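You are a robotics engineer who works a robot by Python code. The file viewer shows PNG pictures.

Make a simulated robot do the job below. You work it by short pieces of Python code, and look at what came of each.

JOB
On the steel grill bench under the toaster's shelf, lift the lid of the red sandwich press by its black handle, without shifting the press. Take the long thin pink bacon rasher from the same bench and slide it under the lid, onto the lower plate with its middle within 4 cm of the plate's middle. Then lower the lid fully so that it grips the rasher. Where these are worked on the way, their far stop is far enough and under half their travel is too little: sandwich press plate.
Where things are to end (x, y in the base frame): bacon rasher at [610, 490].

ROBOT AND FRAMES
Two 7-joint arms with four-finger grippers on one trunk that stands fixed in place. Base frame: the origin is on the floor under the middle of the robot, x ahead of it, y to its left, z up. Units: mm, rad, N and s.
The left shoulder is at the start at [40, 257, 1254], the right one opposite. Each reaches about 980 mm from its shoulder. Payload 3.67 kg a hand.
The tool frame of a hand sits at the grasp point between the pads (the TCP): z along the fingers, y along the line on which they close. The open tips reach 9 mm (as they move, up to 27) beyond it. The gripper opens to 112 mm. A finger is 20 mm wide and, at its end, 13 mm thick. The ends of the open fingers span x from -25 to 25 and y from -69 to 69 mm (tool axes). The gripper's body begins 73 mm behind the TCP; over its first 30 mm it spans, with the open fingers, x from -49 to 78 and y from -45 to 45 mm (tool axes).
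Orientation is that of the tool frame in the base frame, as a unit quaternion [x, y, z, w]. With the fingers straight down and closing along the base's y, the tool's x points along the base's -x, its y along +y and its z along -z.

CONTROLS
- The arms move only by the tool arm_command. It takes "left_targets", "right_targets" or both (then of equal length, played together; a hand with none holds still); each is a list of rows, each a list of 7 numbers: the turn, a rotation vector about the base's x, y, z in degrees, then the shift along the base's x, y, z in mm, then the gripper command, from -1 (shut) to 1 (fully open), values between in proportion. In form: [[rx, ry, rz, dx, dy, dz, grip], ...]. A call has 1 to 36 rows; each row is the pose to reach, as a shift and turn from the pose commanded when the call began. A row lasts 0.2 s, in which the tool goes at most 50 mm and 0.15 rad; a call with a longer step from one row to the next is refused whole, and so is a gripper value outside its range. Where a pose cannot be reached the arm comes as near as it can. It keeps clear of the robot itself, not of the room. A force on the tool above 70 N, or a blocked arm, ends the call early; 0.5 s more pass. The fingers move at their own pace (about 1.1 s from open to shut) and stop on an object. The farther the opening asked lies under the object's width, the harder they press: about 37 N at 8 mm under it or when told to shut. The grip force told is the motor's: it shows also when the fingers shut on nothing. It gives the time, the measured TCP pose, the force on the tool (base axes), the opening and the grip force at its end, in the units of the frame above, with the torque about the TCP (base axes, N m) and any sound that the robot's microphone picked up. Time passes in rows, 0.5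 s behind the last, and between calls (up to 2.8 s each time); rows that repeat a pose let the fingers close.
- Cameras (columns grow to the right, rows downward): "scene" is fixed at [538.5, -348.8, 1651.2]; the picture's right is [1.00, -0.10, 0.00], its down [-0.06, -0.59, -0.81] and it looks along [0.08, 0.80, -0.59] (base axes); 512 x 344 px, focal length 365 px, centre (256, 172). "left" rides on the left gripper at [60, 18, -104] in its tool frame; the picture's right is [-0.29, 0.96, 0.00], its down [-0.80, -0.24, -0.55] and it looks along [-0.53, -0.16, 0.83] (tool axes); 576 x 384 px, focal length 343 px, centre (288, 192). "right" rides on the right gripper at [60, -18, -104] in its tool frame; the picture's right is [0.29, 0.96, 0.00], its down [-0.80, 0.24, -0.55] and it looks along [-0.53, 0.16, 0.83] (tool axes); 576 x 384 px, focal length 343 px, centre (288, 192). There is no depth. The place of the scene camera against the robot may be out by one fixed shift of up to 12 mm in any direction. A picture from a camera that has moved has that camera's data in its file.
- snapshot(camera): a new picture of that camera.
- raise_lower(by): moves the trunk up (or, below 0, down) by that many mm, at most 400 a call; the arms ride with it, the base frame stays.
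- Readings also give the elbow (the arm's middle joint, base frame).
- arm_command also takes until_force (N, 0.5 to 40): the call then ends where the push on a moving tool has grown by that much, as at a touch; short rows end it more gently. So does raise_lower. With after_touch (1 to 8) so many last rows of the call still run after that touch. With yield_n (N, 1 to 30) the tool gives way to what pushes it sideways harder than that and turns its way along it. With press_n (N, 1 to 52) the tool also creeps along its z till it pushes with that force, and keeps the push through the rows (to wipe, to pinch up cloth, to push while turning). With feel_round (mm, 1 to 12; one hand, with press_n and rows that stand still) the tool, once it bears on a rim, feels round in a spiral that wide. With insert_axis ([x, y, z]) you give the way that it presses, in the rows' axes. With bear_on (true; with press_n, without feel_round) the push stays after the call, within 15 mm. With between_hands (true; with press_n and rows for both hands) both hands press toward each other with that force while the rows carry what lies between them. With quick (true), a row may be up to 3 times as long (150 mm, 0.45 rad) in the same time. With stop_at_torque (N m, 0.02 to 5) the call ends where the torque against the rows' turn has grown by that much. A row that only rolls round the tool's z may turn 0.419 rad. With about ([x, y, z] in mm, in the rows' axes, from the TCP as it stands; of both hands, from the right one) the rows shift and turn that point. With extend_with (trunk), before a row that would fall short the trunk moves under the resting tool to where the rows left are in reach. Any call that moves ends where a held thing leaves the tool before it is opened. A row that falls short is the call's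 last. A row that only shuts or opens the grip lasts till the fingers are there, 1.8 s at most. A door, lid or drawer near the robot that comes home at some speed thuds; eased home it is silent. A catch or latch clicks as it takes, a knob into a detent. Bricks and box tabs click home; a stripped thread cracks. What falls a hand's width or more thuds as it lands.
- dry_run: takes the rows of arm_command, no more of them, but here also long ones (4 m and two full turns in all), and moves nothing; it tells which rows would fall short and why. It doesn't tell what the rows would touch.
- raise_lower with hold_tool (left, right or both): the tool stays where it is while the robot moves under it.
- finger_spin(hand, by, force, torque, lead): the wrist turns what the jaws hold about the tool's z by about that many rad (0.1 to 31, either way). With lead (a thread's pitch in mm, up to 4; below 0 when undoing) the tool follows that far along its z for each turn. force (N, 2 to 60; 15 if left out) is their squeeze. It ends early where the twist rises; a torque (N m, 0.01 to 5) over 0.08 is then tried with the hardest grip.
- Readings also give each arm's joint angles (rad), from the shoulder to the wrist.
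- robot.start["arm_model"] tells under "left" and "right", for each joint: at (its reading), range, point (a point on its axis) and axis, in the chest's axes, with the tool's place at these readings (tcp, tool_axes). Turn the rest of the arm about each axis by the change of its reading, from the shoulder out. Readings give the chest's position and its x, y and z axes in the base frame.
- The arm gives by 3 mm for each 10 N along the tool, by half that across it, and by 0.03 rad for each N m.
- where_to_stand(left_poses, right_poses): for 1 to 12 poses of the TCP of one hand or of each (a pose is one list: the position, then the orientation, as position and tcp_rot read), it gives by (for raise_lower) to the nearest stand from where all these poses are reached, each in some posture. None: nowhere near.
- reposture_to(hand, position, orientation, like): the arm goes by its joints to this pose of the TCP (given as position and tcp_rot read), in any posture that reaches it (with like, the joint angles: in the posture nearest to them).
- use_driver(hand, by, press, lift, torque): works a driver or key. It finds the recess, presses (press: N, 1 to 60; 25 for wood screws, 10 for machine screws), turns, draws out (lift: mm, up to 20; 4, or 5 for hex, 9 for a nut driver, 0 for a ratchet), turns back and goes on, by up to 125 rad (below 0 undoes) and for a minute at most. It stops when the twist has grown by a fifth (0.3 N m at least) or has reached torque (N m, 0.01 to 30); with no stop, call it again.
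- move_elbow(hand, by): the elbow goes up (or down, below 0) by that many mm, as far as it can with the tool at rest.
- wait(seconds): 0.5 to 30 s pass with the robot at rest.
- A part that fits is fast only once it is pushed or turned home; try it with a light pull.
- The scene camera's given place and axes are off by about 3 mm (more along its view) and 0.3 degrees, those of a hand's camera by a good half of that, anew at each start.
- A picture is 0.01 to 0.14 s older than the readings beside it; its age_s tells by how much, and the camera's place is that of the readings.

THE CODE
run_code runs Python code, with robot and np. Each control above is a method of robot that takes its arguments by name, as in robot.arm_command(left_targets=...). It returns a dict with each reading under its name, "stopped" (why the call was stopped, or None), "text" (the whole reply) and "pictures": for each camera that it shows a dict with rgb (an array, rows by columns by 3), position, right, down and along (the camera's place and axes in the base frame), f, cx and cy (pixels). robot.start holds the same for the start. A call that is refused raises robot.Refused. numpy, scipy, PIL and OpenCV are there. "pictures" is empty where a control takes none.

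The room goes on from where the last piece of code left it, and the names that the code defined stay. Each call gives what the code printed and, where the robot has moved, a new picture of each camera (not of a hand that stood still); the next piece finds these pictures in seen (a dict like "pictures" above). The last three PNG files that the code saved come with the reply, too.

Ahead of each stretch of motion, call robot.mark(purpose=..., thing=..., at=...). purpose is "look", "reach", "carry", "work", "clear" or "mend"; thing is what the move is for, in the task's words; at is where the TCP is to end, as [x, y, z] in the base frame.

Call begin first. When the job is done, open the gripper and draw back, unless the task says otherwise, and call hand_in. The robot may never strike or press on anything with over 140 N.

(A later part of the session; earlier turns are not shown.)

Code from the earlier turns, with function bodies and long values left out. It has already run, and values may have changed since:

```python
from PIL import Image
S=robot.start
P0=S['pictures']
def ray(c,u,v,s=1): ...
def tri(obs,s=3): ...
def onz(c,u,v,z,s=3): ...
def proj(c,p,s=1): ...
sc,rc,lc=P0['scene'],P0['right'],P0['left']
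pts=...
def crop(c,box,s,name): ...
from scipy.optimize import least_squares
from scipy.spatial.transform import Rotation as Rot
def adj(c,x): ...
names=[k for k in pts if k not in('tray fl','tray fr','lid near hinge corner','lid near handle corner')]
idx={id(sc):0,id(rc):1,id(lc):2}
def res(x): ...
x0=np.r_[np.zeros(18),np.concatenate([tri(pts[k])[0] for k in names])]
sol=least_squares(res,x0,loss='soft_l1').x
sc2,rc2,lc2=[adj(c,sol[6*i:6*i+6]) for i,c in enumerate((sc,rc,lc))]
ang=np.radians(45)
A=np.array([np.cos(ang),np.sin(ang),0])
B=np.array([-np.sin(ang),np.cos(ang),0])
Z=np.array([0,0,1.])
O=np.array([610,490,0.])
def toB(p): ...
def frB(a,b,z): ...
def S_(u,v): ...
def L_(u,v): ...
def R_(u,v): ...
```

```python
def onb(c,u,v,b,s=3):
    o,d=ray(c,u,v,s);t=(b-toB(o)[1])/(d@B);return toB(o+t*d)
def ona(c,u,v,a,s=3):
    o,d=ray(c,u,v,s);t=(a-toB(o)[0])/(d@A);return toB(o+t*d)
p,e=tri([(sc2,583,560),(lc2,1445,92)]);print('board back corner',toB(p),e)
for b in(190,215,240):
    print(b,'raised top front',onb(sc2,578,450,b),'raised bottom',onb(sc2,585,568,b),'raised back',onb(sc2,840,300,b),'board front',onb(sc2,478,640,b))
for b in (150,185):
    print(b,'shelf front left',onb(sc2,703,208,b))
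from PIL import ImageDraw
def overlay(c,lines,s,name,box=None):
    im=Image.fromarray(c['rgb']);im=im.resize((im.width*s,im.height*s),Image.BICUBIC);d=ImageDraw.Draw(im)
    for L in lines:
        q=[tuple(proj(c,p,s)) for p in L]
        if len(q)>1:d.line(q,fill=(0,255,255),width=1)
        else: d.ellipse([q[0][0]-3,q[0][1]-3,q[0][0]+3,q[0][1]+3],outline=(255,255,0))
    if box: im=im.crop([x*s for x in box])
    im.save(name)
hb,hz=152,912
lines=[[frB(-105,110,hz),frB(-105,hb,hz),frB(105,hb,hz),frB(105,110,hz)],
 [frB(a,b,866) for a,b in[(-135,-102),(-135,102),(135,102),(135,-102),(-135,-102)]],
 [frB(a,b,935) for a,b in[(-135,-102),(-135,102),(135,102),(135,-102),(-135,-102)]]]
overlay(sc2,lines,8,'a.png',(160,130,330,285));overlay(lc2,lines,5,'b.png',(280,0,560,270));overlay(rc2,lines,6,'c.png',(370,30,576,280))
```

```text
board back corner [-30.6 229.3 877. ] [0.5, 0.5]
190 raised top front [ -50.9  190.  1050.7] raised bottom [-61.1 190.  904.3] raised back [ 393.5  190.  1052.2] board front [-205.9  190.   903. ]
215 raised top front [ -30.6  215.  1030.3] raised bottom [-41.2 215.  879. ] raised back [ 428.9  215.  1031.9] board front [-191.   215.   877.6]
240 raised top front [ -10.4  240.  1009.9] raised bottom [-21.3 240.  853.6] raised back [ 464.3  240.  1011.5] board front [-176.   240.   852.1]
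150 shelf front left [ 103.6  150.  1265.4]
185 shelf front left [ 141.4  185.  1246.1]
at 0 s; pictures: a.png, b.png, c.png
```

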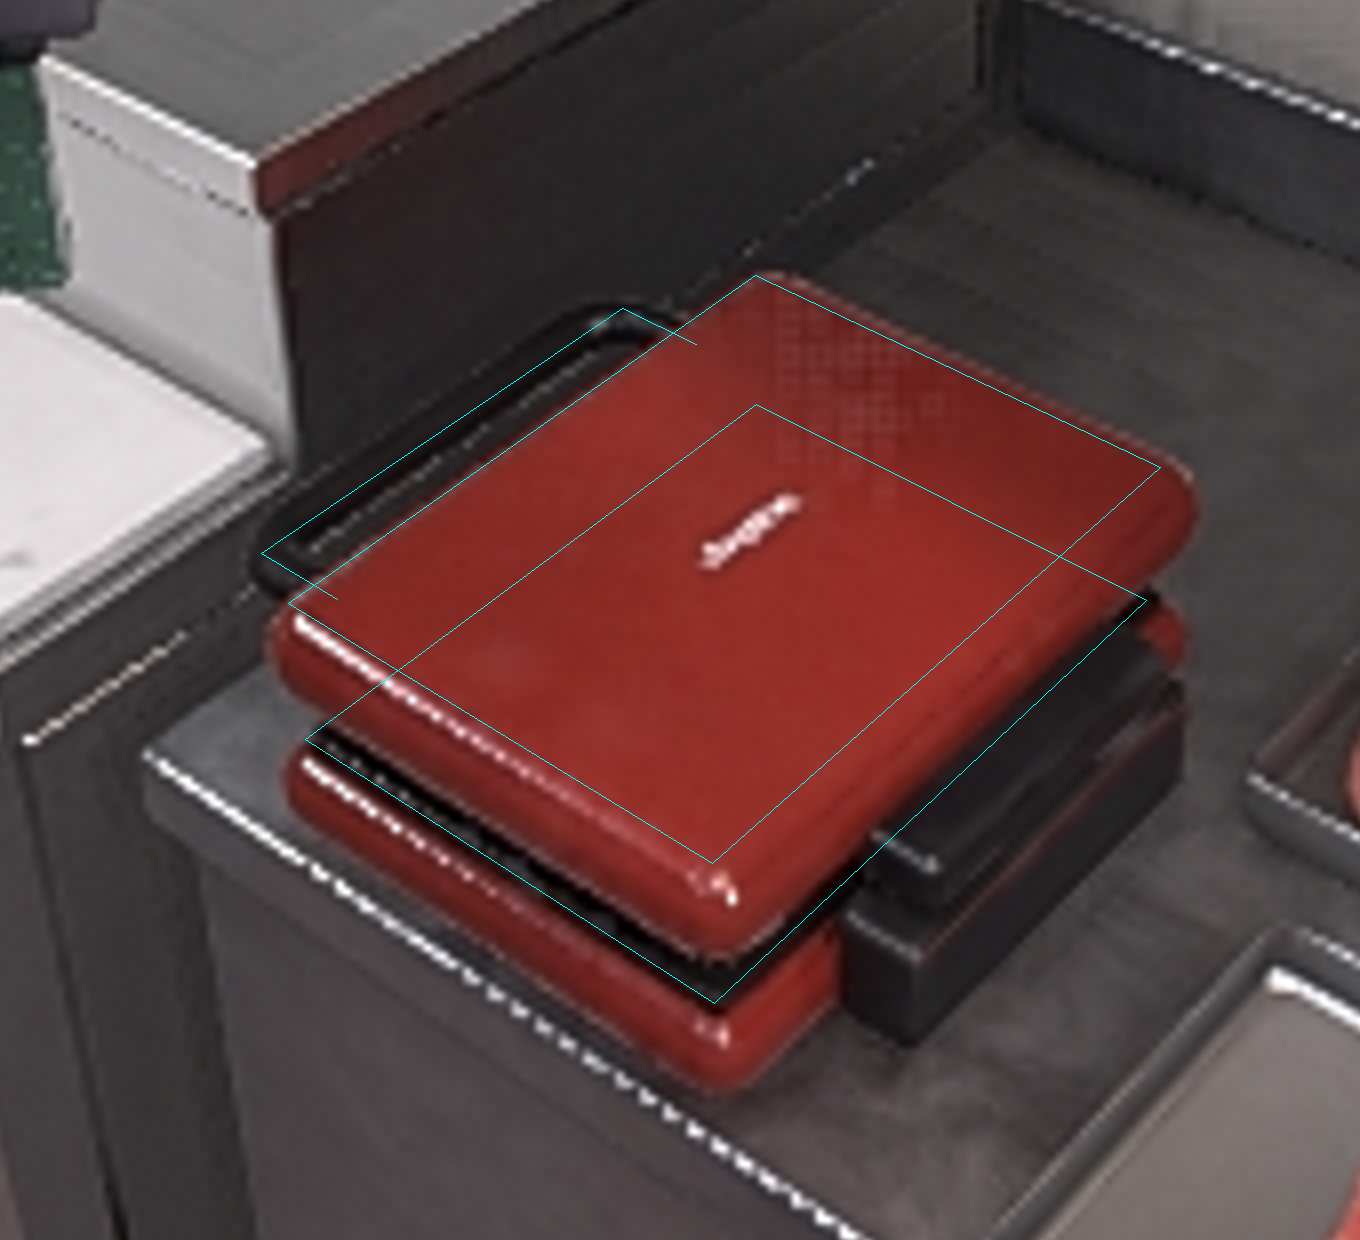

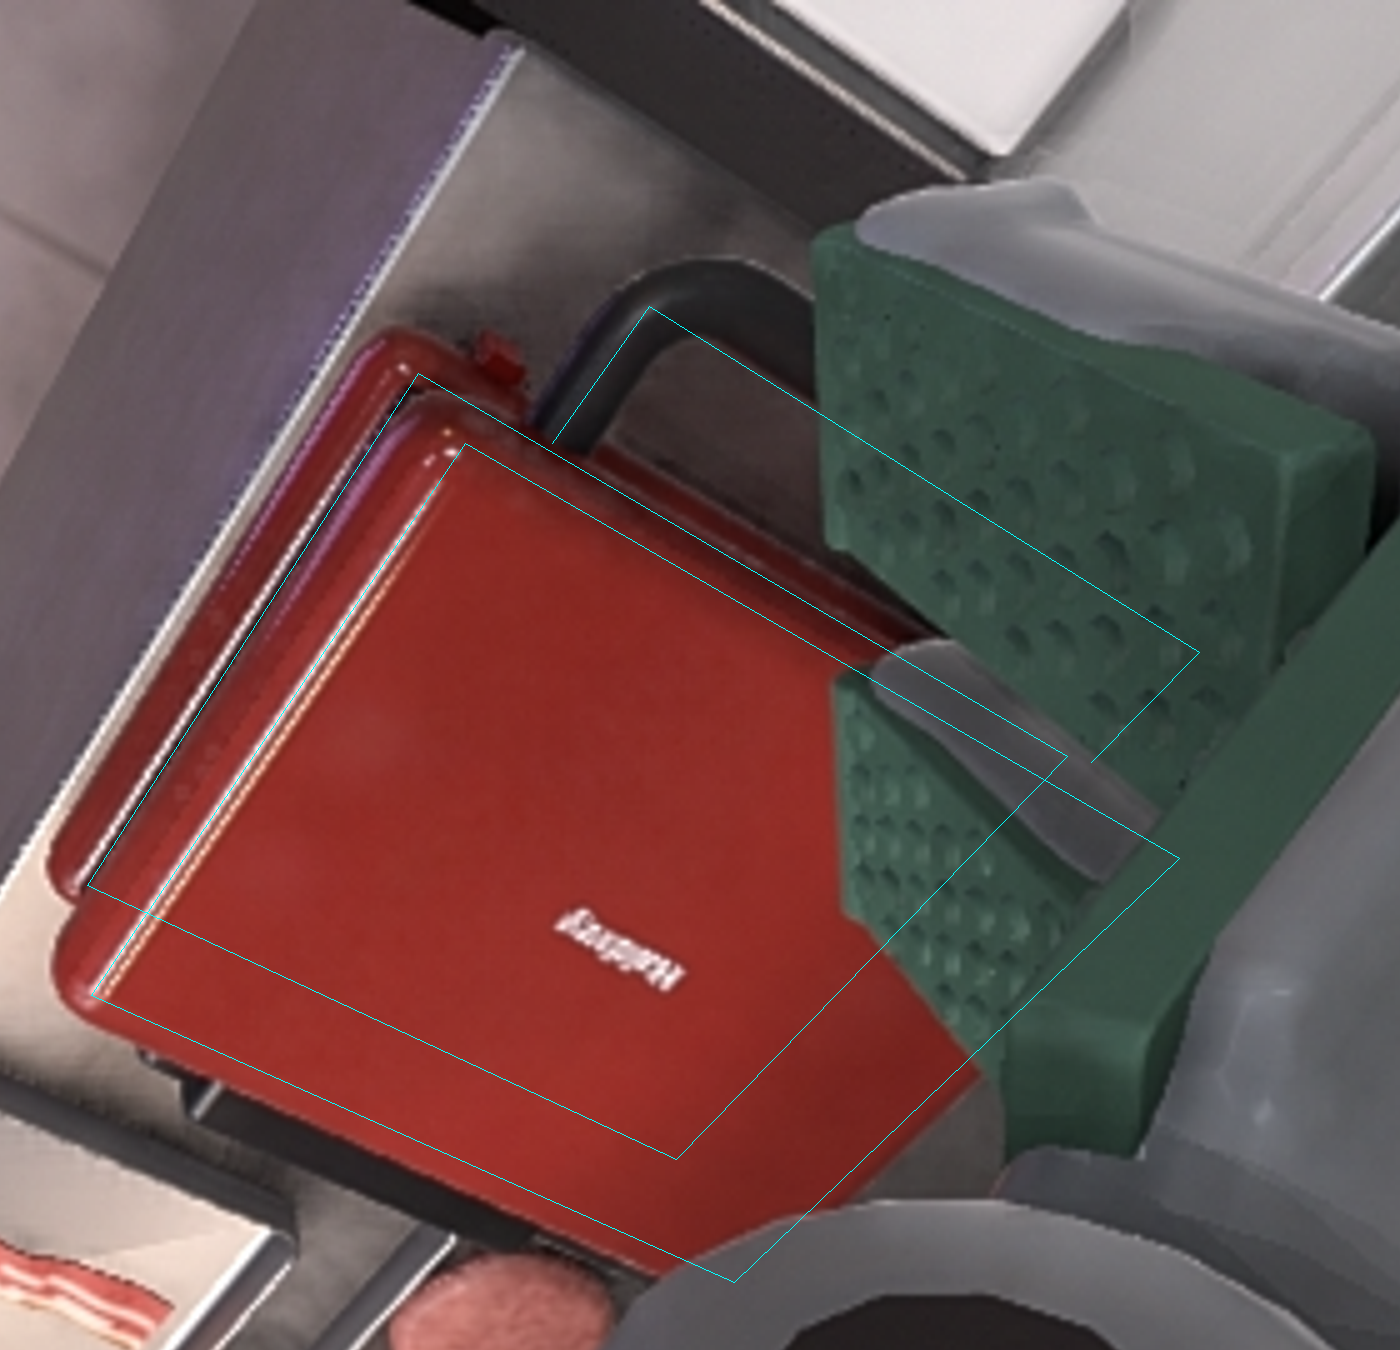

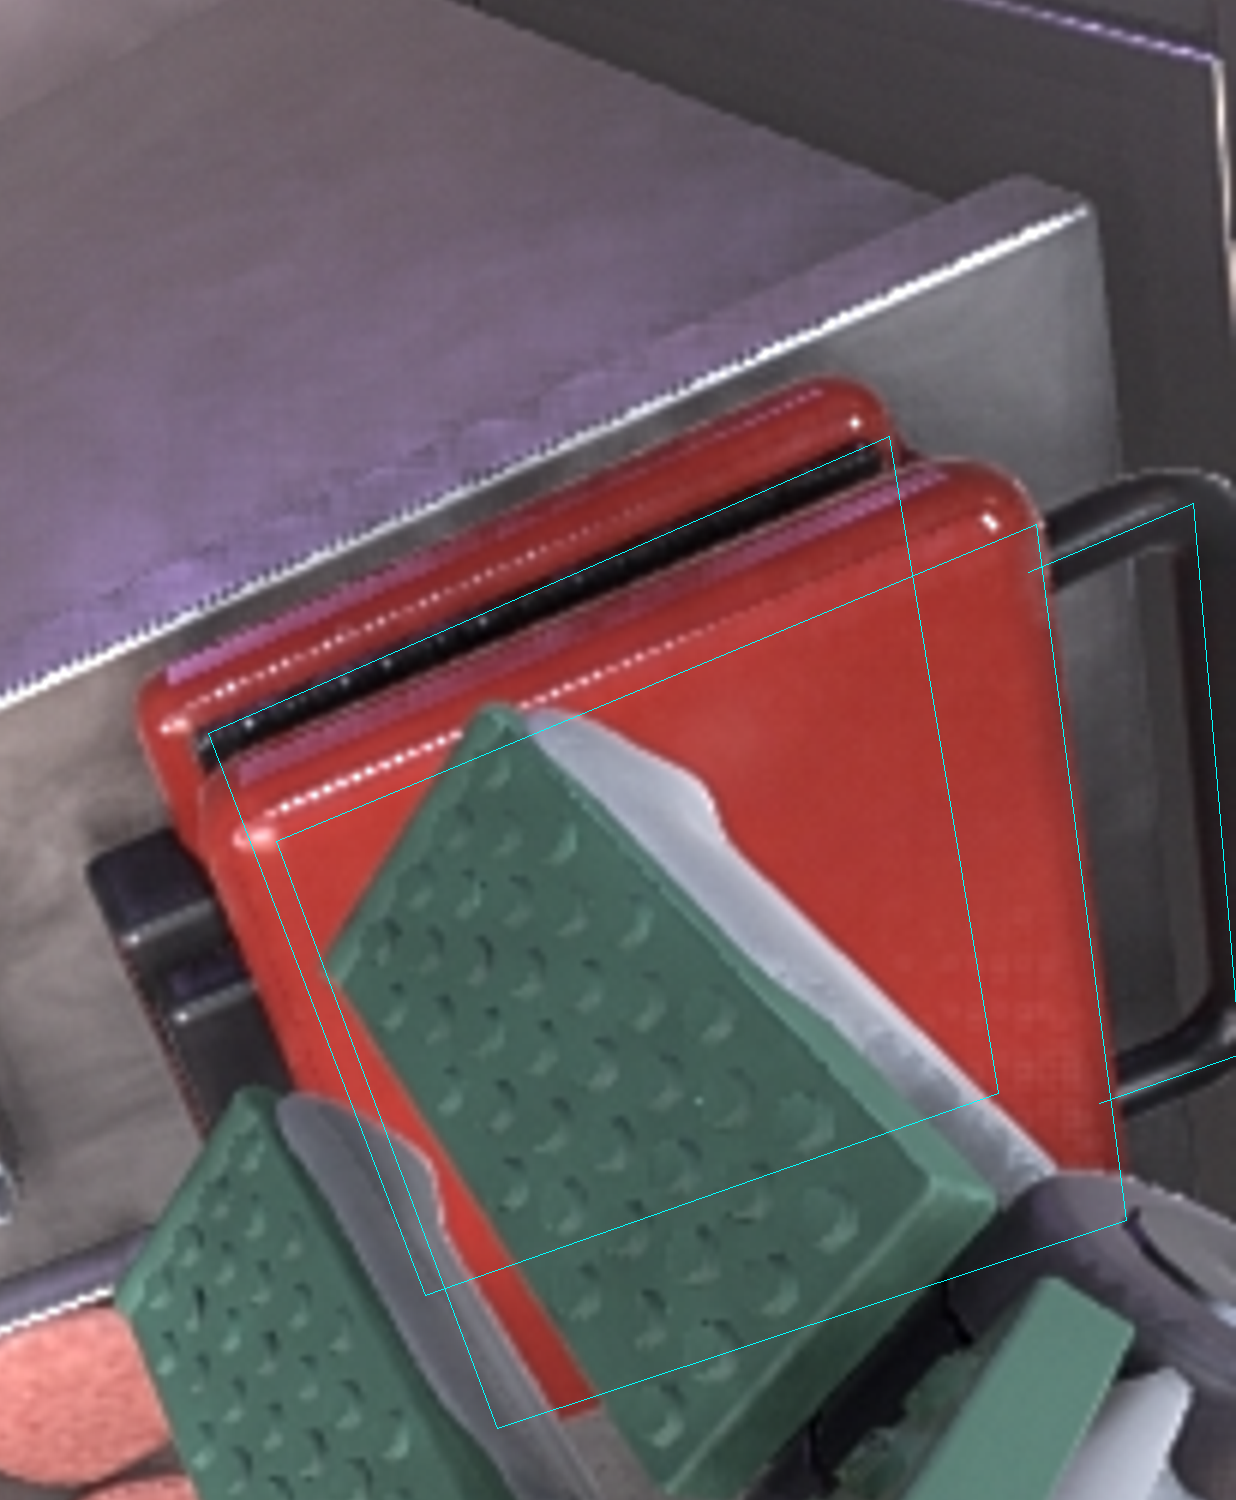

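```python
AM=S['arm_model']
def fk(h,q,chest):
    m=AM[h];R=np.eye(3);t=np.zeros(3);P=[]
    for i in range(7):
        p=np.array(m['point'][i]);ax=np.array(m['axis'][i]);ax=ax/np.linalg.norm(ax)
        P.append(R@p+t)
        Ri=Rot.from_rotvec(ax*(q[i]-m['at'][i])).as_matrix()
        t=t+R@(p-Ri@p);R=R@Ri
    C=np.array(S['chest axes']).T
    return C@(R@np.array(m['tcp'])+t)+chest, C@R@np.array(m['tool_axes']).T, [C@p+chest for p in P]
ch0=np.array(S['chest position'])
for h in('left','right'):
    p,R,P=fk(h,S[h+'_joint angles'],ch0);print(p,S[h+'_position'],P[3],S[h+'_elbow'])
def frame(z,y):
    z=z/np.linalg.norm(z);y=y-z*(y@z);y/=np.linalg.norm(y);return np.column_stack([np.cross(y,z),y,z])
def quat(R): return Rot.from_matrix(R).as_quat().tolist()
def Rr(t,top=True):
    t=np.radians(t);return frame(A*np.sin(t)-Z*np.cos(t),-B if top else B)
def Rl(e,psi,sg=1):
    e=np.radians(e);psi=np.radians(psi)
    return frame(np.cos(psi)*A+np.sin(psi)*(-np.cos(e)*B-np.sin(e)*Z),sg*(np.sin(e)*B-np.cos(e)*Z))
HB,HZ=-130,888
def hpt(th,a=-70,b0=160,z0=903):
    th=np.radians(th);db,dz=b0-HB,z0-HZ
    return frB(a,HB+db*np.cos(th)-dz*np.sin(th),HZ+db*np.sin(th)+dz*np.cos(th))
for t in(30,35,40,45,50):
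  for top in(True,False):
    r=robot.where_to_stand(right_poses=[list(frB(-100,-320,855))+quat(Rr(t,top)),list(frB(-52,0,902))+quat(Rr(t,top))])
    print(t,top,r['text'])
for e,psi in((35,50),(30,30),(40,70),(45,90)):
  for sg in(1,-1):
    r=robot.where_to_stand(left_poses=[list(hpt(th))+quat(Rl(e+th,psi,sg)) for th in(0,30,60,90,105)])
    print(e,psi,sg,r['text'])
for uv in((455,290),(520,300),(520,400),(460,405)):
    o,d=ray(sc2,*uv,3);print(o+d*(43-o[1])/d[1]-np.array(S['right_position']))
```

```text
[ 333.5  379.4 1291.6] [336.9, 380.5, 1289.4] [  -1.8  573.1 1408. ] [-2.2, 572.2, 1406.9]
[ 424.    41.8 1349.6] [428.5, 42.8, 1344.9] [ 350.6 -318.6 1411.2] [351.6, -319.3, 1410.9]
30 True by: None
30 False by: None
35 True by: None
35 False by: None
40 True by: None
40 False by: None
45 True by: None
45 False by: None
50 True by: None
50 False by: None
35 50 1 by: 0.0
35 50 -1 by: 0.0
30 30 1 by: 0.0
30 30 -1 by: 0.0
40 70 1 by: None
40 70 -1 by: None
45 90 1 by: None
45 90 -1 by: None
[ 30.1   0.2 128.1]
[ 53.7   0.2 122.9]
[47.8  0.2 79.1]
[23.7  0.2 78.2]
at 0 s; pictures: scene
```

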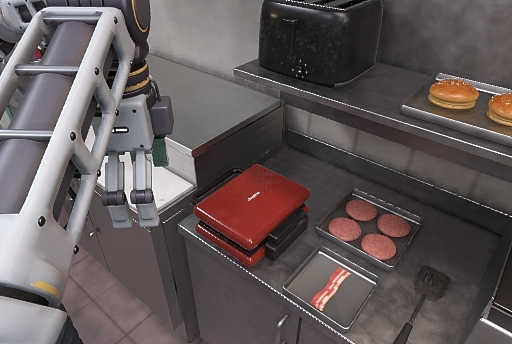

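```python
for nm,(b,z,As) in {'tray':(-320,855,(-120,-100,-50)),'plate':(0,902,(-100,-70,-52))}.items():
  for a in As:
    out=[]
    for t in(30,40,50,60,70):
        r=robot.where_to_stand(right_poses=[list(frB(a,b,z))+quat(Rr(t,True))]);out.append(r['text'])
    print('right',nm,a,out)
for nm,(b,z,As) in {'tray':(-320,850,(-100,-50)),'plate':(0,897,(-50,0))}.items():
  for a in As:
    out=[]
    for t in(0,10,20,30):
        r=robot.where_to_stand(left_poses=[list(frB(a,b,z))+quat(Rr(t,False))]);out.append(r['text'])
    print('left',nm,a,out)
for e,psi in((35,50),(30,30),(30,15)):
  for sg in(1,-1):
    print('right handle',e,psi,sg,[robot.where_to_stand(right_poses=[list(hpt(th,-85))+quat(Rl(e+th,psi,sg))])['text'] for th in(0,30,60,90,105)])
```

```text
right tray -120 ['by: None', 'by: -200.0', 'by: -200.0', 'by: -200.0', 'by: -300.0']
right tray -100 ['by: None', 'by: None', 'by: -200.0', 'by: -200.0', 'by: -300.0']
right tray -50 ['by: None', 'by: None', 'by: None', 'by: None', 'by: -300.0']
right plate -100 ['by: None', 'by: None', 'by: -200.0', 'by: -200.0', 'by: -200.0']
right plate -70 ['by: None', 'by: None', 'by: None', 'by: -200.0', 'by: -200.0']
right plate -52 ['by: None', 'by: None', 'by: None', 'by: None', 'by: -300.0']
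left tray -100 ['by: None', 'by: -100.0', 'by: -200.0', 'by: -200.0']
left tray -50 ['by: None', 'by: None', 'by: -200.0', 'by: -200.0']
left plate -50 ['by: 0.0', 'by: 0.0', 'by: 0.0', 'by: 0.0']
left plate 0 ['by: -100.0', 'by: 0.0', 'by: 0.0', 'by: 0.0']
right handle 35 50 1 ['by: None', 'by: None', 'by: None', 'by: 0.0', 'by: None']
right handle 35 50 -1 ['by: None', 'by: None', 'by: None', 'by: 0.0', 'by: None']
right handle 30 30 1 ['by: None', 'by: None', 'by: 0.0', 'by: 0.0', 'by: 0.0']
right handle 30 30 -1 ['by: None', 'by: None', 'by: 0.0', 'by: 0.0', 'by: 0.0']
right handle 30 15 1 ['by: None', 'by: None', 'by: 0.0', 'by: 0.0', 'by: 0.0']
right handle 30 15 -1 ['by: None', 'by: None', 'by: 0.0', 'by: 0.0', 'by: 0.0']
at 0 s; pictures: scene
```

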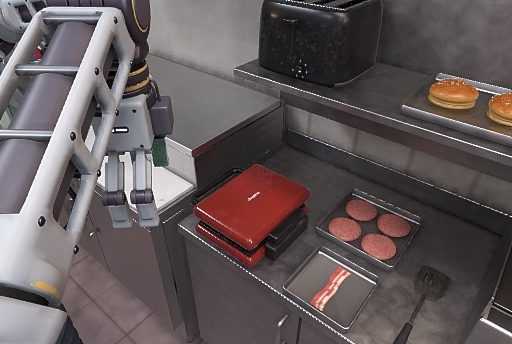

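```python
for h in('left','right'):
    for q4 in(0.035,0.2,0.4,0.6,0.8,1.0):
        q=list(AM[h]['at']);q[3]=q4;p,R,P=fk(h,q,ch0);print(h,q4,round(np.linalg.norm(P[5]-P[1]),1),end='; ')
    print()
cur={h:(np.array(S[h+'_position']),Rot.from_quat(S[h+'_tcp_rot']).as_matrix()) for h in('left','right')}
def row(c,p,R,g):
    return list(np.degrees(Rot.from_matrix(R@c[1].T).as_rotvec()))+list(np.array(p)-c[0])+[g]
for t in(35,40,45,50):
    r=robot.dry_run(right_targets=[row(cur['right'],frB(-250,-320,950+200),Rr(t,False),1),row(cur['right'],frB(-100,-320,855+200),Rr(t,False),1)])
    print(t,r['text'])
print({k:v for k,v in r.items() if k!='pictures'})
```

```text
left 0.035 752.0; left 0.2 753.7; left 0.4 748.9; left 0.6 736.7; left 0.8 717.1; left 1.0 690.4; 
right 0.035 752.0; right 0.2 753.7; right 0.4 749.0; right 0.6 736.7; right 0.8 717.2; right 1.0 690.5; 
35 right hand would fall short: row 2 (row 2: joint 7 at its end (1 is at the shoulder); short by 16.0 mm and 0.0 rad; another posture of the arm reaches the last pose; with extend_with the robot looks for a place from which the rows are in reach)
40 every row is in reach
45 every row is in reach
50 every row is in reach
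{'stopped': None, 'text': 'every row is in reach', 'every row is in reach': ''}
at 0 s; pictures: scene
```

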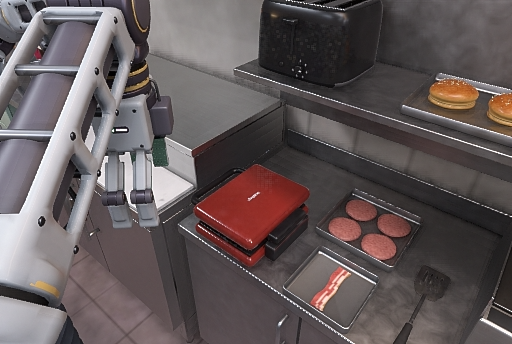

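```python
def drypath(h,poses,dz=0,c=None):
    c=c or cur[h]
    rows=[row(c,np.array(p)+dz*Z,R,1) for p,R in poses]
    try: return robot.dry_run(**{h+'_targets':rows})['text']
    except robot.Refused as e: return 'REF '+str(e)
for dz in(200,250):
 for top in(True,False):
  for t in(40,45,50):
    R=Rr(t,top)
    ps=[(frB(-200,-320,960),R),(frB(-100,-320,855),R),(frB(-130,-320,920),R),(frB(-300,-320,930),R),(frB(-300,0,930),R),(frB(-58,0,925),R),(frB(-58,0,902),R)]
    print(dz,top,t,drypath('right',ps,dz))
```

```text
200 True 40 right hand would fall short: row 6, 7 (row 6: joint 2 at its end (1 is at the shoulder); short by 64.0 mm and 0.0 rad; no clear posture reaches the last pose from here; it does with the tool turned by [0.454, -0.07, 0.244] rad about the base axes; with extend_with the robot looks for a place from which the rows are in reach)
200 True 45 right hand would fall short: row 6, 7 (row 6: joint 2 at its end (1 is at the shoulder); short by 47.0 mm and 0.0 rad; no clear posture reaches the last pose from here; it does with the tool turned by [0.227, -0.035, 0.122] rad about the base axes; with extend_with the robot looks for a place from which the rows are in reach)
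200 True 50 right hand would fall short: row 6, 7 (row 6: joint 2 at its end (1 is at the shoulder); short by 34.0 mm and 0.0 rad; no clear posture reaches the last pose from here; it does with the tool turned by [0.209, -0.052, 0.14] rad about the base axes; with extend_with the robot looks for a place from which the rows are in reach)
200 False 40 right hand would fall short: row 6, 7 (row 6: joint 2 at its end (1 is at the shoulder); short by 57.0 mm and 0.0 rad; no clear posture reaches the last pose from here; it does with the tool turned by [0.454, -0.07, 0.244] rad about the base axes; with extend_with the robot looks for a place from which the rows are in reach)
200 False 45 right hand would fall short: row 6, 7 (row 6: joint 2 at its end (1 is at the shoulder); short by 45.0 mm and 0.0 rad; no clear posture reaches the last pose from here; it does with the tool turned by [0.227, -0.035, 0.14] rad about the base axes; with extend_with the robot looks for a place from which the rows are in reach)
200 False 50 right hand would fall short: row 6, 7 (row 6: joint 2 at its end (1 is at the shoulder); short by 31.0 mm and 0.0 rad; no clear posture reaches the last pose from here; it does with the tool turned by [0.209, -0.052, 0.14] rad about the base axes; with extend_with the robot looks for a place from which the rows are in reach)
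250 True 40 right hand would fall short: row 6, 7 (row 6: joint 2 at its end (1 is at the shoulder); short by 72.0 mm and 0.0 rad; no clear posture reaches the last pose from here; it does with the tool turned by [0.454, -0.07, 0.244] rad about the base axes; with extend_with the robot looks for a place from which the rows are in reach)
250 True 45 right hand would fall short: row 6, 7 (row 6: joint 2 at its end (1 is at the shoulder); short by 55.0 mm and 0.0 rad; no clear posture reaches the last pose from here; it does with the tool turned by [0.227, -0.035, 0.122] rad about the base axes; with extend_with the robot looks for a place from which the rows are in reach)
250 True 50 right hand would fall short: row 6, 7 (row 6: joint 2 at its end (1 is at the shoulder); short by 35.0 mm and 0.0 rad; no clear posture reaches the last pose from here; it does with the tool turned by [0.192, -0.192, 0.0] rad about the base axes; with extend_with the robot looks for a place from which the rows are in reach)
250 False 40 right hand would fall short: row 6, 7 (row 6: joint 2 at its end (1 is at the shoulder); short by 59.0 mm and 0.0 rad; no clear posture reaches the last pose from here; it does with the tool turned by [0.454, -0.07, 0.244] rad about the base axes; with extend_with the robot looks for a place from which the rows are in reach)
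250 False 45 right hand would fall short: row 6, 7 (row 6: joint 2 at its end (1 is at the shoulder); short by 47.0 mm and 0.0 rad; no clear posture reaches the last pose from here; it does with the tool turned by [0.227, -0.035, 0.14] rad about the base axes; with extend_with the robot looks for a place from which the rows are in reach)
250 False 50 right hand would fall short: row 6, 7 (row 6: joint 2 at its end (1 is at the shoulder); short by 33.0 mm and 0.0 rad; no clear posture reaches the last pose from here; it does with the tool turned by [0.209, -0.052, 0.14] rad about the base axes; with extend_with the robot looks for a place from which the rows are in reach)
at 0 s; pictures: scene
```

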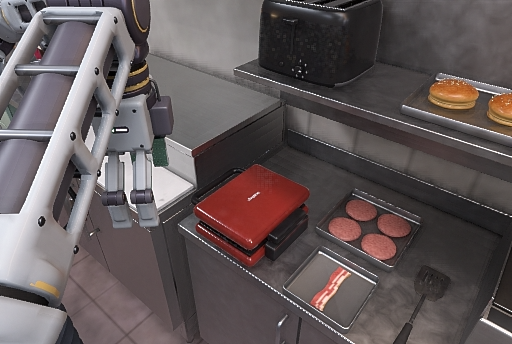

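```python
for dz in(200,):
 for e,psi in((35,50),(35,35),(30,20),(50,40)):
  for sg in(1,-1):
    R=Rl(e,psi,sg)
    ps=[(hpt(0,-75)-120*R[:,2],R)]+[(hpt(th,-75),Rl(e+th,psi,sg)) for th in(0,20,40,60,80,100,110)]
    print(dz,e,psi,sg,'x_t',toB(O+R[:,0]*100),'turn',np.degrees(Rot.from_matrix(R@cur['left'][1].T).magnitude()).round(),drypath('left',ps,dz))
```

```text
200 35 50 1 x_t [-76.6 -52.7 -36.9] turn 90.0 left hand would fall short: row 1 (row 1: joint 2, 4 at its end (1 is at the shoulder); short by 29.0 mm and 0.209 rad; another posture of the arm reaches the last pose; with extend_with the robot looks for a place from which the rows are in reach)
200 35 50 -1 x_t [76.6 52.7 36.9] turn 125.0 left hand would fall short: row 1, 2, 3 (row 1: joint 4 at its end (1 is at the shoulder); short by 124.0 mm and 1.257 rad; another posture of the arm reaches the last pose; with extend_with the robot looks for a place from which the rows are in reach)
200 35 35 1 x_t [-57.4 -67.1 -47. ] turn 100.0 left hand would fall short: row 1, 2, 3 (row 1: joint 4 at its end (1 is at the shoulder); short by 100.0 mm and 0.855 rad; another posture of the arm reaches the last pose; with extend_with the robot looks for a place from which the rows are in reach)
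200 35 35 -1 x_t [57.4 67.1 47. ] turn 120.0 left hand would fall short: row 1, 2, 3 (row 1: joint 4 at its end (1 is at the shoulder); short by 126.0 mm and 1.309 rad; another posture of the arm reaches the last pose; with extend_with the robot looks for a place from which the rows are in reach)
200 30 20 1 x_t [-34.2 -81.4 -47. ] turn 114.0 left hand would fall short: row 1, 2, 3, 4 (row 1: joint 4 at its end (1 is at the shoulder); short by 127.0 mm and 1.257 rad; another posture of the arm reaches the last pose; with extend_with the robot looks for a place from which the rows are in reach)
200 30 20 -1 x_t [34.2 81.4 47. ] turn 115.0 left hand would fall short: row 1, 2, 3, 4 (row 1: joint 4 at its end (1 is at the shoulder); short by 129.0 mm and 1.292 rad; another posture of the arm reaches the last pose; with extend_with the robot looks for a place from which the rows are in reach)
200 50 40 1 x_t [-64.3 -49.2 -58.7] turn 86.0 left hand would fall short: row 1, 2 (row 1: joint 4 at its end (1 is at the shoulder); short by 75.0 mm and 0.611 rad; another posture of the arm reaches the last pose; with extend_with the robot looks for a place from which the rows are in reach)
200 50 40 -1 x_t [64.3 49.2 58.7] turn 125.0 left hand would fall short: row 1, 2, 3 (row 1: joint 4 at its end (1 is at the shoulder); short by 101.0 mm and 1.187 rad; another posture of the arm reaches the last pose; with extend_with the robot looks for a place from which the rows are in reach)
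at 0 s; pictures: scene
```

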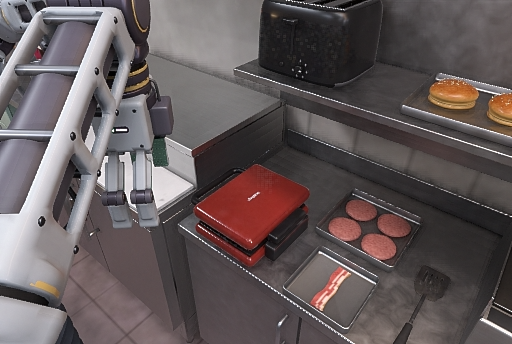

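```python
p,e=tri([(sc2,478,665),(rc2,572.5*3,40*3)]);print('counter corner',toB(p),e)
for z in(850,860,870):print(z,toB(onz(lc2,420,0,z,1)),toB(onz(lc2,473,37,z,1)),toB(onz(rc2,572.5,40,z,1)),toB(onz(sc2,478,665,z)))
q=list(AM['left']['at']);q[3]=2.513;P=fk('left',q,ch0)[2];print('min',np.linalg.norm(P[5]-P[1]))
from scipy.spatial.transform import Slerp
def Rh(th,psi=0):
    e=np.radians(th);ps=np.radians(psi)
    return frame(np.cos(ps)*A+np.sin(ps)*(-np.cos(e)*B-np.sin(e)*Z),(np.sin(e)*B-np.cos(e)*Z))
def slerp(R0,R1,s): return Rot.from_rotvec(Rot.from_matrix(R1@R0.T).as_rotvec()*s).as_matrix()@R0
def bez(P,s):
    P=[np.array(p,float) for p in P]
    while len(P)>1:P=[(1-s)*P[i]+s*P[i+1] for i in range(len(P)-1)]
    return P[0]
p0,R0=cur['left'];sh=np.array([40.6,258,1255])
pre=frB(-180,148,903)
def appr(n=18,pw=1.0,mid=(-150,130,1120)):
    out=[]
    for i in range(1,n+1):
        s=i/n;out.append((bez([p0,frB(*mid),pre],s),slerp(R0,Rh(0),s**pw)))
    return out
for pw in(1,1.5):
  for mid in((-150,130,1120),(-100,130,1120),(-150,60,1100)):
    ps=appr(18,pw,mid)
    print(pw,mid,min(np.linalg.norm(p-221.5*R[:,2]-sh) for p,R in ps).round(),drypath('left',ps+[(hpt(th,-103,148),Rh(th)) for th in(0,15,30,45,60,75,90,105)]))
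```

```text
counter corner [-213.4  182.5  881.7] [2.9, 2.9]
850 [-120.1  220.2  850. ] [-20.7 220.1 850. ] [-193.9  201.8  850. ] [-199.   211.8  850. ]
860 [-123.4  219.3  860. ] [-25.8 219.1 860. ] [-199.1  195.8  860. ] [-204.6  202.3  860. ]
870 [-126.8  218.4  870. ] [-31.  218.2 870. ] [-204.2  189.8  870. ] [-210.2  192.9  870. ]
min 297.2295203705751
1 (-150, 130, 1120) 239.0 left hand would fall short: row 7, 8, 9, 10, 11, 12, 13, 14, 15, 16, 17, 18, 19, 20, 21, 22, 23, 24, 25, 26 (row 7: joint 4 at its end (1 is at the shoulder); short by 22.0 mm and 0.14 rad; another posture of the arm reaches the last pose; with extend_with the robot looks for a place from which the rows are in reach)
1 (-100, 130, 1120) 261.0 left hand would fall short: row 8, 9, 10, 11, 12, 13, 14, 15, 16, 17, 18, 19, 20, 21, 22, 23, 24, 25, 26 (row 8: joint 4 at its end (1 is at the shoulder); short by 20.0 mm and 0.14 rad; another posture of the arm reaches the last pose; with extend_with the robot looks for a place from which the rows are in reach)
1 (-150, 60, 1100) 243.0 left hand would fall short: row 7, 8, 9, 10, 11, 12, 13, 14, 15, 16, 17, 18, 19, 20, 21, 22, 23, 24, 25 (row 7: joint 4 at its end (1 is at the shoulder); short by 22.0 mm and 0.14 rad; another posture of the arm reaches the last pose; with extend_with the robot looks for a place from which the rows are in reach)
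1.5 (-150, 130, 1120) 260.0 left hand would fall short: row 9, 10, 11, 12, 13, 14, 15, 16, 17, 18, 19, 20, 21, 22, 23, 24, 25, 26 (row 9: joint 4 at its end (1 is at the shoulder); short by 8.0 mm and 0.052 rad; another posture of the arm reaches the last pose; with extend_with the robot looks for a place from which the rows are in reach)
1.5 (-100, 130, 1120) 281.0 left hand would fall short: row 11, 12, 13, 14, 15, 16, 17, 18, 19, 20, 21 (row 11: joint 4 at its end (1 is at the shoulder); short by 16.0 mm and 0.122 rad; another posture of the arm reaches the last pose; with extend_with the robot looks for a place from which the rows are in reach)
1.5 (-150, 60, 1100) 264.0 left hand would fall short: row 9, 10, 11, 12, 13, 14, 15, 16, 17, 18, 19, 20, 21, 22, 23, 24, 25 (row 9: joint 4 at its end (1 is at the shoulder); short by 7.0 mm and 0.052 rad; another posture of the arm reaches the last pose; with extend_with the robot looks for a place from which the rows are in reach)
at 0 s; pictures: scene
```

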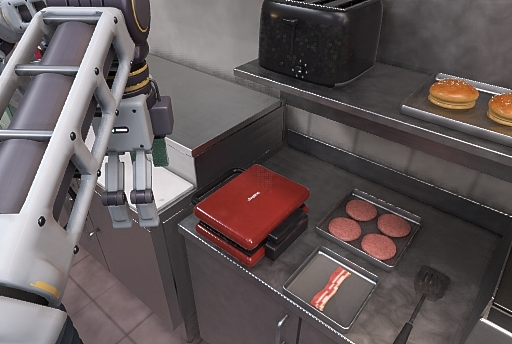

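```python
def Rh(th,psi=-8,sg=-1):
    e=np.radians(th);ps=np.radians(psi)
    return frame(np.cos(ps)*A+np.sin(ps)*(-np.cos(e)*B-np.sin(e)*Z),sg*(np.sin(e)*B-np.cos(e)*Z))
rng=np.array(AM['left']['range'])
def ik(p,R,q0,chest,w=0.02,h='left'):
    def f(q):
        pp,RR,P=fk(h,q,chest)
        return np.r_[(pp-p)/100,Rot.from_matrix(RR@R.T).as_rotvec()*2,w*(q-q0)]
    s=least_squares(f,np.clip(q0,rng[:,0]+1e-3,rng[:,1]-1e-3),bounds=(rng[:,0],rng[:,1]))
    return s.x,np.linalg.norm(s.fun[:6])
def ss(x): x=np.clip(x,0,1);return x*x*(3-2*x)
def appr(sg,psi,n=22,s0=0.35):
    Rf=Rh(0,psi,sg);zf=Rf[:,2];ax=np.cross(-Z,zf);ax/=np.linalg.norm(ax)
    Rv=Rot.from_rotvec(-ax*np.pi/2).as_matrix()@Rf
    pre=frB(-103,148,903)-80*zf;out=[]
    for i in range(1,n+1):
        s=i/n;u=1-(1-s)**1.7
        pit=max(0,(s-s0)/(1-s0))*0.85+0.15*s
        out.append((bez([p0,frB(-195,120,1100),frB(-195,135,950),pre],u),Rot.from_rotvec(ax*np.pi/2*pit).as_matrix()@slerp(R0,Rv,min(1,s/0.7))))
    return out
for sg,psi in((-1,-8),(1,0)):
    ps=appr(sg,psi);arc=[(hpt(th,-103,148),Rh(th,psi,sg)) for th in(0,15,30,45,60,75,90,105)]
    print(sg,[int(np.linalg.norm(p-221.5*R[:,2]-sh)) for p,R in ps],drypath('left',ps+arc))
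    q=np.array(S['left_joint angles'])
    for i,(p,R) in enumerate(ps+arc):
        q,e=ik(p,R,q,ch0)
        if i%3==0 or i>27:print(i,q.round(2).tolist(),round(e,3),toB(fk('left',q,ch0)[2][3]))
```

```text
-1 [395, 384, 376, 370, 367, 365, 364, 359, 343, 328, 317, 308, 304, 303, 307, 314, 324, 338, 354, 371, 390, 410] every row is in reach
0 [0.51, 1.97, -0.05, 2.22, 2.14, -1.72, 0.53] 0.0 [-364.4  494.6 1389.1]
3 [0.55, 1.97, -0.38, 2.29, 1.91, -1.49, 0.36] 0.0 [-361.8  498.9 1376.4]
6 [0.47, 1.94, -0.55, 2.31, 1.71, -1.31, 0.26] 0.0 [-348.4  492.7 1366. ]
9 [0.35, 1.91, -0.62, 2.42, 1.25, -1.2, 0.4] 0.0 [-334.   483.8 1356. ]
12 [0.19, 1.76, -0.68, 2.49, 0.66, -1.36, 0.57] 0.0 [-308.8  474.  1306.1]
15 [0.06, 1.53, -0.77, 2.46, 0.11, -1.63, 0.54] 0.0 [-301.1  468.6 1221.1]
18 [0.02, 1.34, -0.91, 2.34, -0.38, -1.82, 0.51] 0.0 [-313.5  460.5 1148.7]
21 [0.03, 1.19, -1.02, 2.17, -0.78, -1.94, 0.48] 0.0 [-327.3  447.  1100.3]
24 [0.24, 1.38, -0.89, 2.29, -0.57, -1.84, -0.2] 0.0 [-296.5  449.3 1169.9]
27 [0.76, 0.96, -1.01, 2.14, -0.61, -1.83, -1.45] 0.0 [-256.8  314.1 1103.7]
28 [0.89, 0.79, -1.1, 1.97, -0.62, -1.8, -1.74] 0.0 [-250.4  247.7 1098.4]
29 [0.99, 0.63, -1.19, 1.77, -0.61, -1.76, -1.96] 0.0 [-254.3  185.9 1099.2]
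1 [395, 383, 375, 369, 366, 364, 363, 357, 339, 323, 310, 300, 294, 292, 294, 300, 310, 324, 340, 358, 377, 398] left hand would fall short: row 13, 14, 15, 16, 17, 18, 19, 20, 21, 22, 23, 24, 25, 26 (row 13: joint 4, 7 at its end (1 is at the shoulder); short by 5.0 mm and 0.087 rad; another posture of the arm reaches the last pose; with extend_with the robot looks for a place from which the rows are in reach)
0 [0.5, 2.02, -0.06, 2.22, 2.17, -1.69, 0.7] 0.0 [-373.8  494.7 1402.2]
3 [0.47, 2.07, -0.35, 2.3, 1.98, -1.39, 1.1] 0.0 [-376.4  492.  1410.1]
6 [0.33, 2.06, -0.47, 2.32, 1.79, -1.18, 1.59] 0.0 [-359.   478.7 1408.9]
9 [0.24, 2.04, -0.58, 2.43, 1.29, -1.02, 2.37] 0.0 [-345.4  471.8 1400.4]
12 [1.05, 1.77, -1.53, 2.51, 0.58, -1.3, 3.0] 0.027 [-341.3  509.5 1274.7]
15 [2.02, 2.14, -2.57, 2.51, 0.11, -1.2, 3.0] 0.421 [-453.3  557.3 1154.1]
18 [1.92, 2.27, -2.57, 2.51, -0.19, -0.99, 3.0] 0.805 [-503.4  571.4 1155.7]
21 [1.89, 2.41, -2.57, 2.51, -0.43, -0.81, 3.0] 1.21 [-552.1  575.4 1150.4]
24 [1.91, 1.58, -2.57, 2.39, -0.44, -1.66, 3.0] 0.152 [-302.2  471.3 1233.9]
27 [2.01, 0.93, -2.3, 2.19, 0.17, -1.9, 2.31] 0.0 [-224.4  275.3 1332.6]
28 [1.98, 0.71, -2.26, 2.0, 0.31, -1.89, 2.09] 0.0 [-229.1  198.4 1349.4]
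29 [1.93, 0.5, -2.24, 1.78, 0.41, -1.84, 1.86] 0.0 [-246.   124.5 1348.1]
at 0 s; pictures: scene
```

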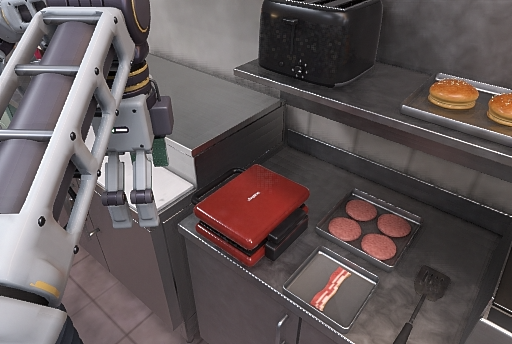

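```python
def boxpts(x,y,z,n=5):
    return np.array(np.meshgrid(np.linspace(*x,n),np.linspace(*y,n),np.linspace(*z,n))).reshape(3,-1).T
def gpts(w):
    L=[]
    for s in(1,-1):
        L+=[boxpts((-25,25),(s*w/2,s*(w/2+13)),(-15,27)),boxpts((-25,25),(s*w/2,s*(w/2+24)),(-73,-15))]
    L+=[boxpts((-54,49),(-45,45),(-150,-73),7),boxpts((40,88),(-8,45),(-135,-73)),boxpts((-45,45),(-45,45),(-270,-150),7)]
    return np.vstack(L)
MB=np.array([A,B,Z])
def dbox(P,lo,hi): return np.linalg.norm(np.maximum(0,np.maximum(np.array(lo)-P,P-np.array(hi))),axis=1).min()
def dseg(P,p,q):
    p=np.array(p,float);d=np.array(q)-p;t=np.clip((P-p)@d/(d@d),0,1);return np.linalg.norm(P-p-t[:,None]*d,axis=1).min()
def clear(p,R,w,th=0,P=None):
    P=((gpts(w)@R.T+p) if P is None else P);P=(P-O)@MB.T
    c,s=np.cos(np.radians(th)),np.sin(np.radians(th));Q=P.copy();db=P[:,1]-HB;dz=P[:,2]-HZ
    Q[:,1]=HB+c*db+s*dz;Q[:,2]=HZ-s*db+c*dz
    return dict(lid=dbox(Q,(-147,-112,878),(147,112,937)),base=min(dbox(P,(-147,-112,820),(147,112,870)),dbox(P,(-90,-153,820),(90,-110,912))),
      handle=min(dseg(Q,(-105,110,903),(-105,160,903)),dseg(Q,(-105,160,903),(105,160,903)))-12,
      bench=dbox(P,(-152,-900,0),(460,187,820)),next=min(dbox(P,(-215,217,0),(460,900,880)),dbox(P,(-40,217,0),(460,900,1035))),shelf=dbox(P,(120,-900,1200),(460,200,1500)))
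def steps(ps,c):
    out=[];pp,RR=c
    for p,R in ps: out.append((np.linalg.norm(p-pp),Rot.from_matrix(R@RR.T).magnitude()));pp,RR=p,R
    return np.array(out)
def appr(n=22,s0=0.35):
    Rf=Rh(0);zf=Rf[:,2];ax=np.cross(-Z,zf);ax/=np.linalg.norm(ax)
    Rv=Rot.from_rotvec(-ax*np.pi/2).as_matrix()@Rf
    pre=frB(-103,148,903)-85*zf;out=[]
    for i in range(1,n+1):
        s=i/n;s=0.6*s+0.4*ss(s);u=1-(1-s)**1.9
        pit=max(0,(s-s0)/(1-s0))*0.85+0.15*s
        out.append((bez([p0,frB(-200,120,1130),frB(-198,130,950),pre],u),Rot.from_rotvec(ax*np.pi/2*pit).as_matrix()@slerp(R0,Rv,min(1,s/0.7))))
    return out
ps=appr();ws=[112-(112-54)*min(1,(i+1)/9) for i in range(len(ps))]
print(steps(ps,cur['left']).max(0).round(3).tolist(),[int(np.linalg.norm(p-221.5*R[:,2]-sh)) for p,R in ps])
cl=[clear(p,R,w) for (p,R),w in zip(ps,ws)];mn={k:round(min(c[k] for c in cl)) for k in cl[0]};print(mn)
print('grasp',{k:round(v) for k,v in clear(hpt(0,-103,148),Rh(0),54).items()})
txt=drypath('left',ps+[(hpt(th,-103,148),Rh(th)) for th in(0,15,30,45,60,75,90,105)]);print(txt)
def G(w): return float(np.clip(w/56-1,-1,1))
def show(r):
    print('stopped:',r['stopped']);print(r['text'])
    p=np.array(r['left_position']);print('TCP bench',toB(p),'F bench',MB@np.array(r['left_ft_force']),'elbow',toB(r['left_elbow']))
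cmd={'left':cur['left']}
def go(ps,ws,**kw):
    if np.isscalar(ws): ws=[ws]*len(ps)
    r=robot.arm_command(left_targets=[row(cmd['left'],p,R,G(w)) for (p,R),w in zip(ps,ws)],**kw)
    cmd['left']=ps[-1];show(r);return r
if txt.startswith('every') and min(mn.values())>8:
    robot.mark(purpose='reach',thing='black handle of the sandwich press',at=ps[-1][0].round().tolist())
    r=go(ps,ws)
```

```text
[35.43, 0.135] [401, 392, 383, 375, 369, 366, 364, 364, 348, 331, 317, 308, 304, 306, 312, 323, 336, 350, 366, 381, 396, 409]
{'lid': 3, 'base': 10, 'handle': 36, 'bench': 42, 'next': 52, 'shelf': 270}
grasp {'lid': 5, 'base': 5, 'handle': 15, 'bench': 32, 'next': 15, 'shelf': 321}
every row is in reach
at 0 s; pictures: scene
```

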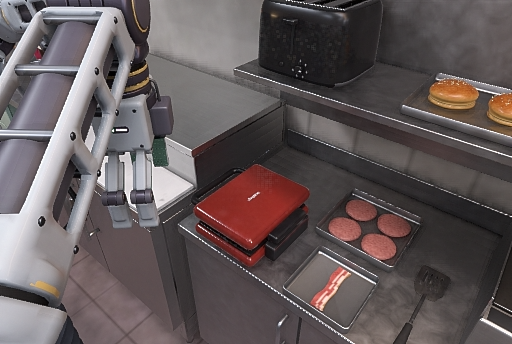

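```python
def appr(n=24,s0=0.42):
    Rf=Rh(0);zf=Rf[:,2];ax=np.cross(-Z,zf);ax/=np.linalg.norm(ax)
    Rv=Rot.from_rotvec(-ax*np.pi/2).as_matrix()@Rf
    pre=frB(-192,146,903);out=[]
    for i in range(1,n+1):
        s=i/n;s=0.7*s+0.3*ss(s);u=1-(1-s)**2.2
        pit=max(0,(s-s0)/(1-s0))*0.88+0.12*s
        out.append((bez([p0,frB(-215,125,1130),frB(-207,145,930),pre],u),Rot.from_rotvec(ax*np.pi/2*pit).as_matrix()@slerp(R0,Rv,min(1,s/0.7))))
    return out
ps=appr();ws=[112-(112-52)*min(1,(i+1)/8) for i in range(len(ps))]
st=steps(ps,cur['left']).max(0);print(st.round(3).tolist(),[int(np.linalg.norm(p-221.5*R[:,2]-sh)) for p,R in ps])
cl=[clear(p,R,w) for (p,R),w in zip(ps,ws)];mn={k:round(min(c[k] for c in cl)) for k in cl[0]};print(mn)
txt=drypath('left',ps+[(hpt(th,-103,148),Rh(th)) for th in(0,15,30,45,60,75,90,105)]);print(txt)
if txt.startswith('every') and min(mn.values())>12 and st[1]<0.15:
    robot.mark(purpose='reach',thing='black handle of the sandwich press',at=ps[-1][0].round().tolist())
    r=go(ps,ws)
```

```text
[37.212, 0.131] [397, 385, 374, 365, 359, 356, 355, 357, 360, 363, 352, 336, 322, 313, 308, 307, 311, 319, 330, 343, 358, 373, 389, 404]
{'lid': 15, 'base': 20, 'handle': 32, 'bench': 44, 'next': 42, 'shelf': 277}
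every row is in reach
stopped: None
t: 6.0
left_position: [370.9, 457.9, 903.0]
left_tcp_rot: [0.226, 0.67, 0.671, 0.224]
left_ft_force: [0.4, -1.6, 0.6]
left_ft_torque: [-0.03, 0.02, 0.01]
left_grip_width: 51.5
left_grasp_force: 0.1
left_joint angles: [0.061, 1.227, -1.094, 2.201, -0.778, -1.979, 0.513]
left_elbow: [62.8, 579.3, 1114.3]
right_position: [428.5, 42.9, 1344.7]
right_tcp_rot: [0.0, 1.0, -0.001, -0.001]
right_ft_force: [-0.3, 0.7, 0.2]
right_ft_torque: [0.03, -0.03, 0.01]
right_grip_width: 111.9
right_grasp_force: 0.1
right_joint angles: [2.011, 0.269, -1.285, 1.569, -1.117, 1.944, -1.693]
right_elbow: [351.0, -322.1, 1411.9]
left joints allow a turn about the tool's z of: [3.491, -2.793]
trunk travel left (down, up): [-375.0, 139.0]
chest position: [3.9, 2.1, 1255.0]
chest axes: [[1.0, 0.0, -0.0034], [0.0, 1.0, -0.0017], [0.0034, 0.0017, 1.0]]
TCP bench [-191.8  146.4  903. ] F bench [-0.8 -1.4  0.6] elbow [-323.8  450.1 1114.3]
at 6 s; pictures: scene, left
```

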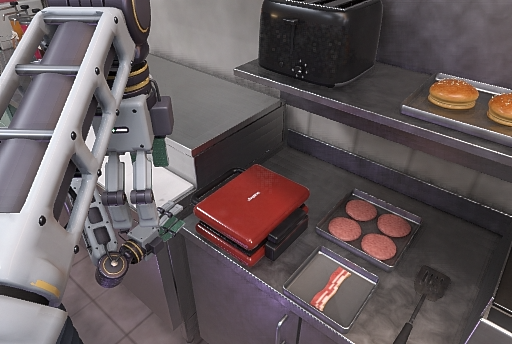

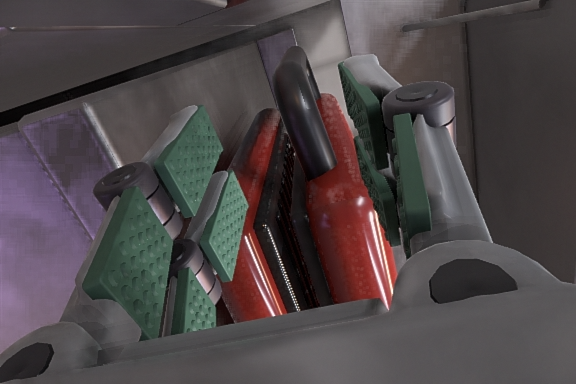

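```python
L1=seen['left'];S1=seen['scene'];print({k:v for k,v in L1.items() if k!='rgb'},toB(L1['position']))
def hline(hb,hz,ha=105,rb=25,b0=110):
    pts_=[(-ha,b0)]+[(-ha+rb-rb*np.cos(t),hb-rb+rb*np.sin(t)) for t in np.linspace(0,np.pi/2,6)]+[(ha-rb+rb*np.sin(t),hb-rb+rb*np.cos(t)) for t in np.linspace(0,np.pi/2,6)]+[(ha,b0)]
    return [frB(a,b,hz) for a,b in pts_]
lines=[hline(160,903),[frB(a,b,866) for a,b in[(-135,-50),(-135,102),(135,102)]],[frB(a,b,935) for a,b in[(-135,-50),(-135,102),(135,102)]],[frB(-152,187,820),frB(-152,0,820)],[frB(-152,187,820),frB(400,187,820)]]
overlay(L1,lines,5,'a.png',(180,0,440,330))
crop(L1,(180,0,440,330),5,'b.png')
```

```text
{'position': array([259.1, 409.7, 922.1]), 'right': array([ 0.2, -0.2,  1. ]), 'down': array([ 0.3, -0.9, -0.2]), 'along': array([ 0.9,  0.3, -0.2]), 'f': 342.6, 'cx': 288.0, 'cy': 192.0, 'age_s': 0.022} [-304.9  191.3  922.1]
at 6 s; pictures: a.png, b.png
```

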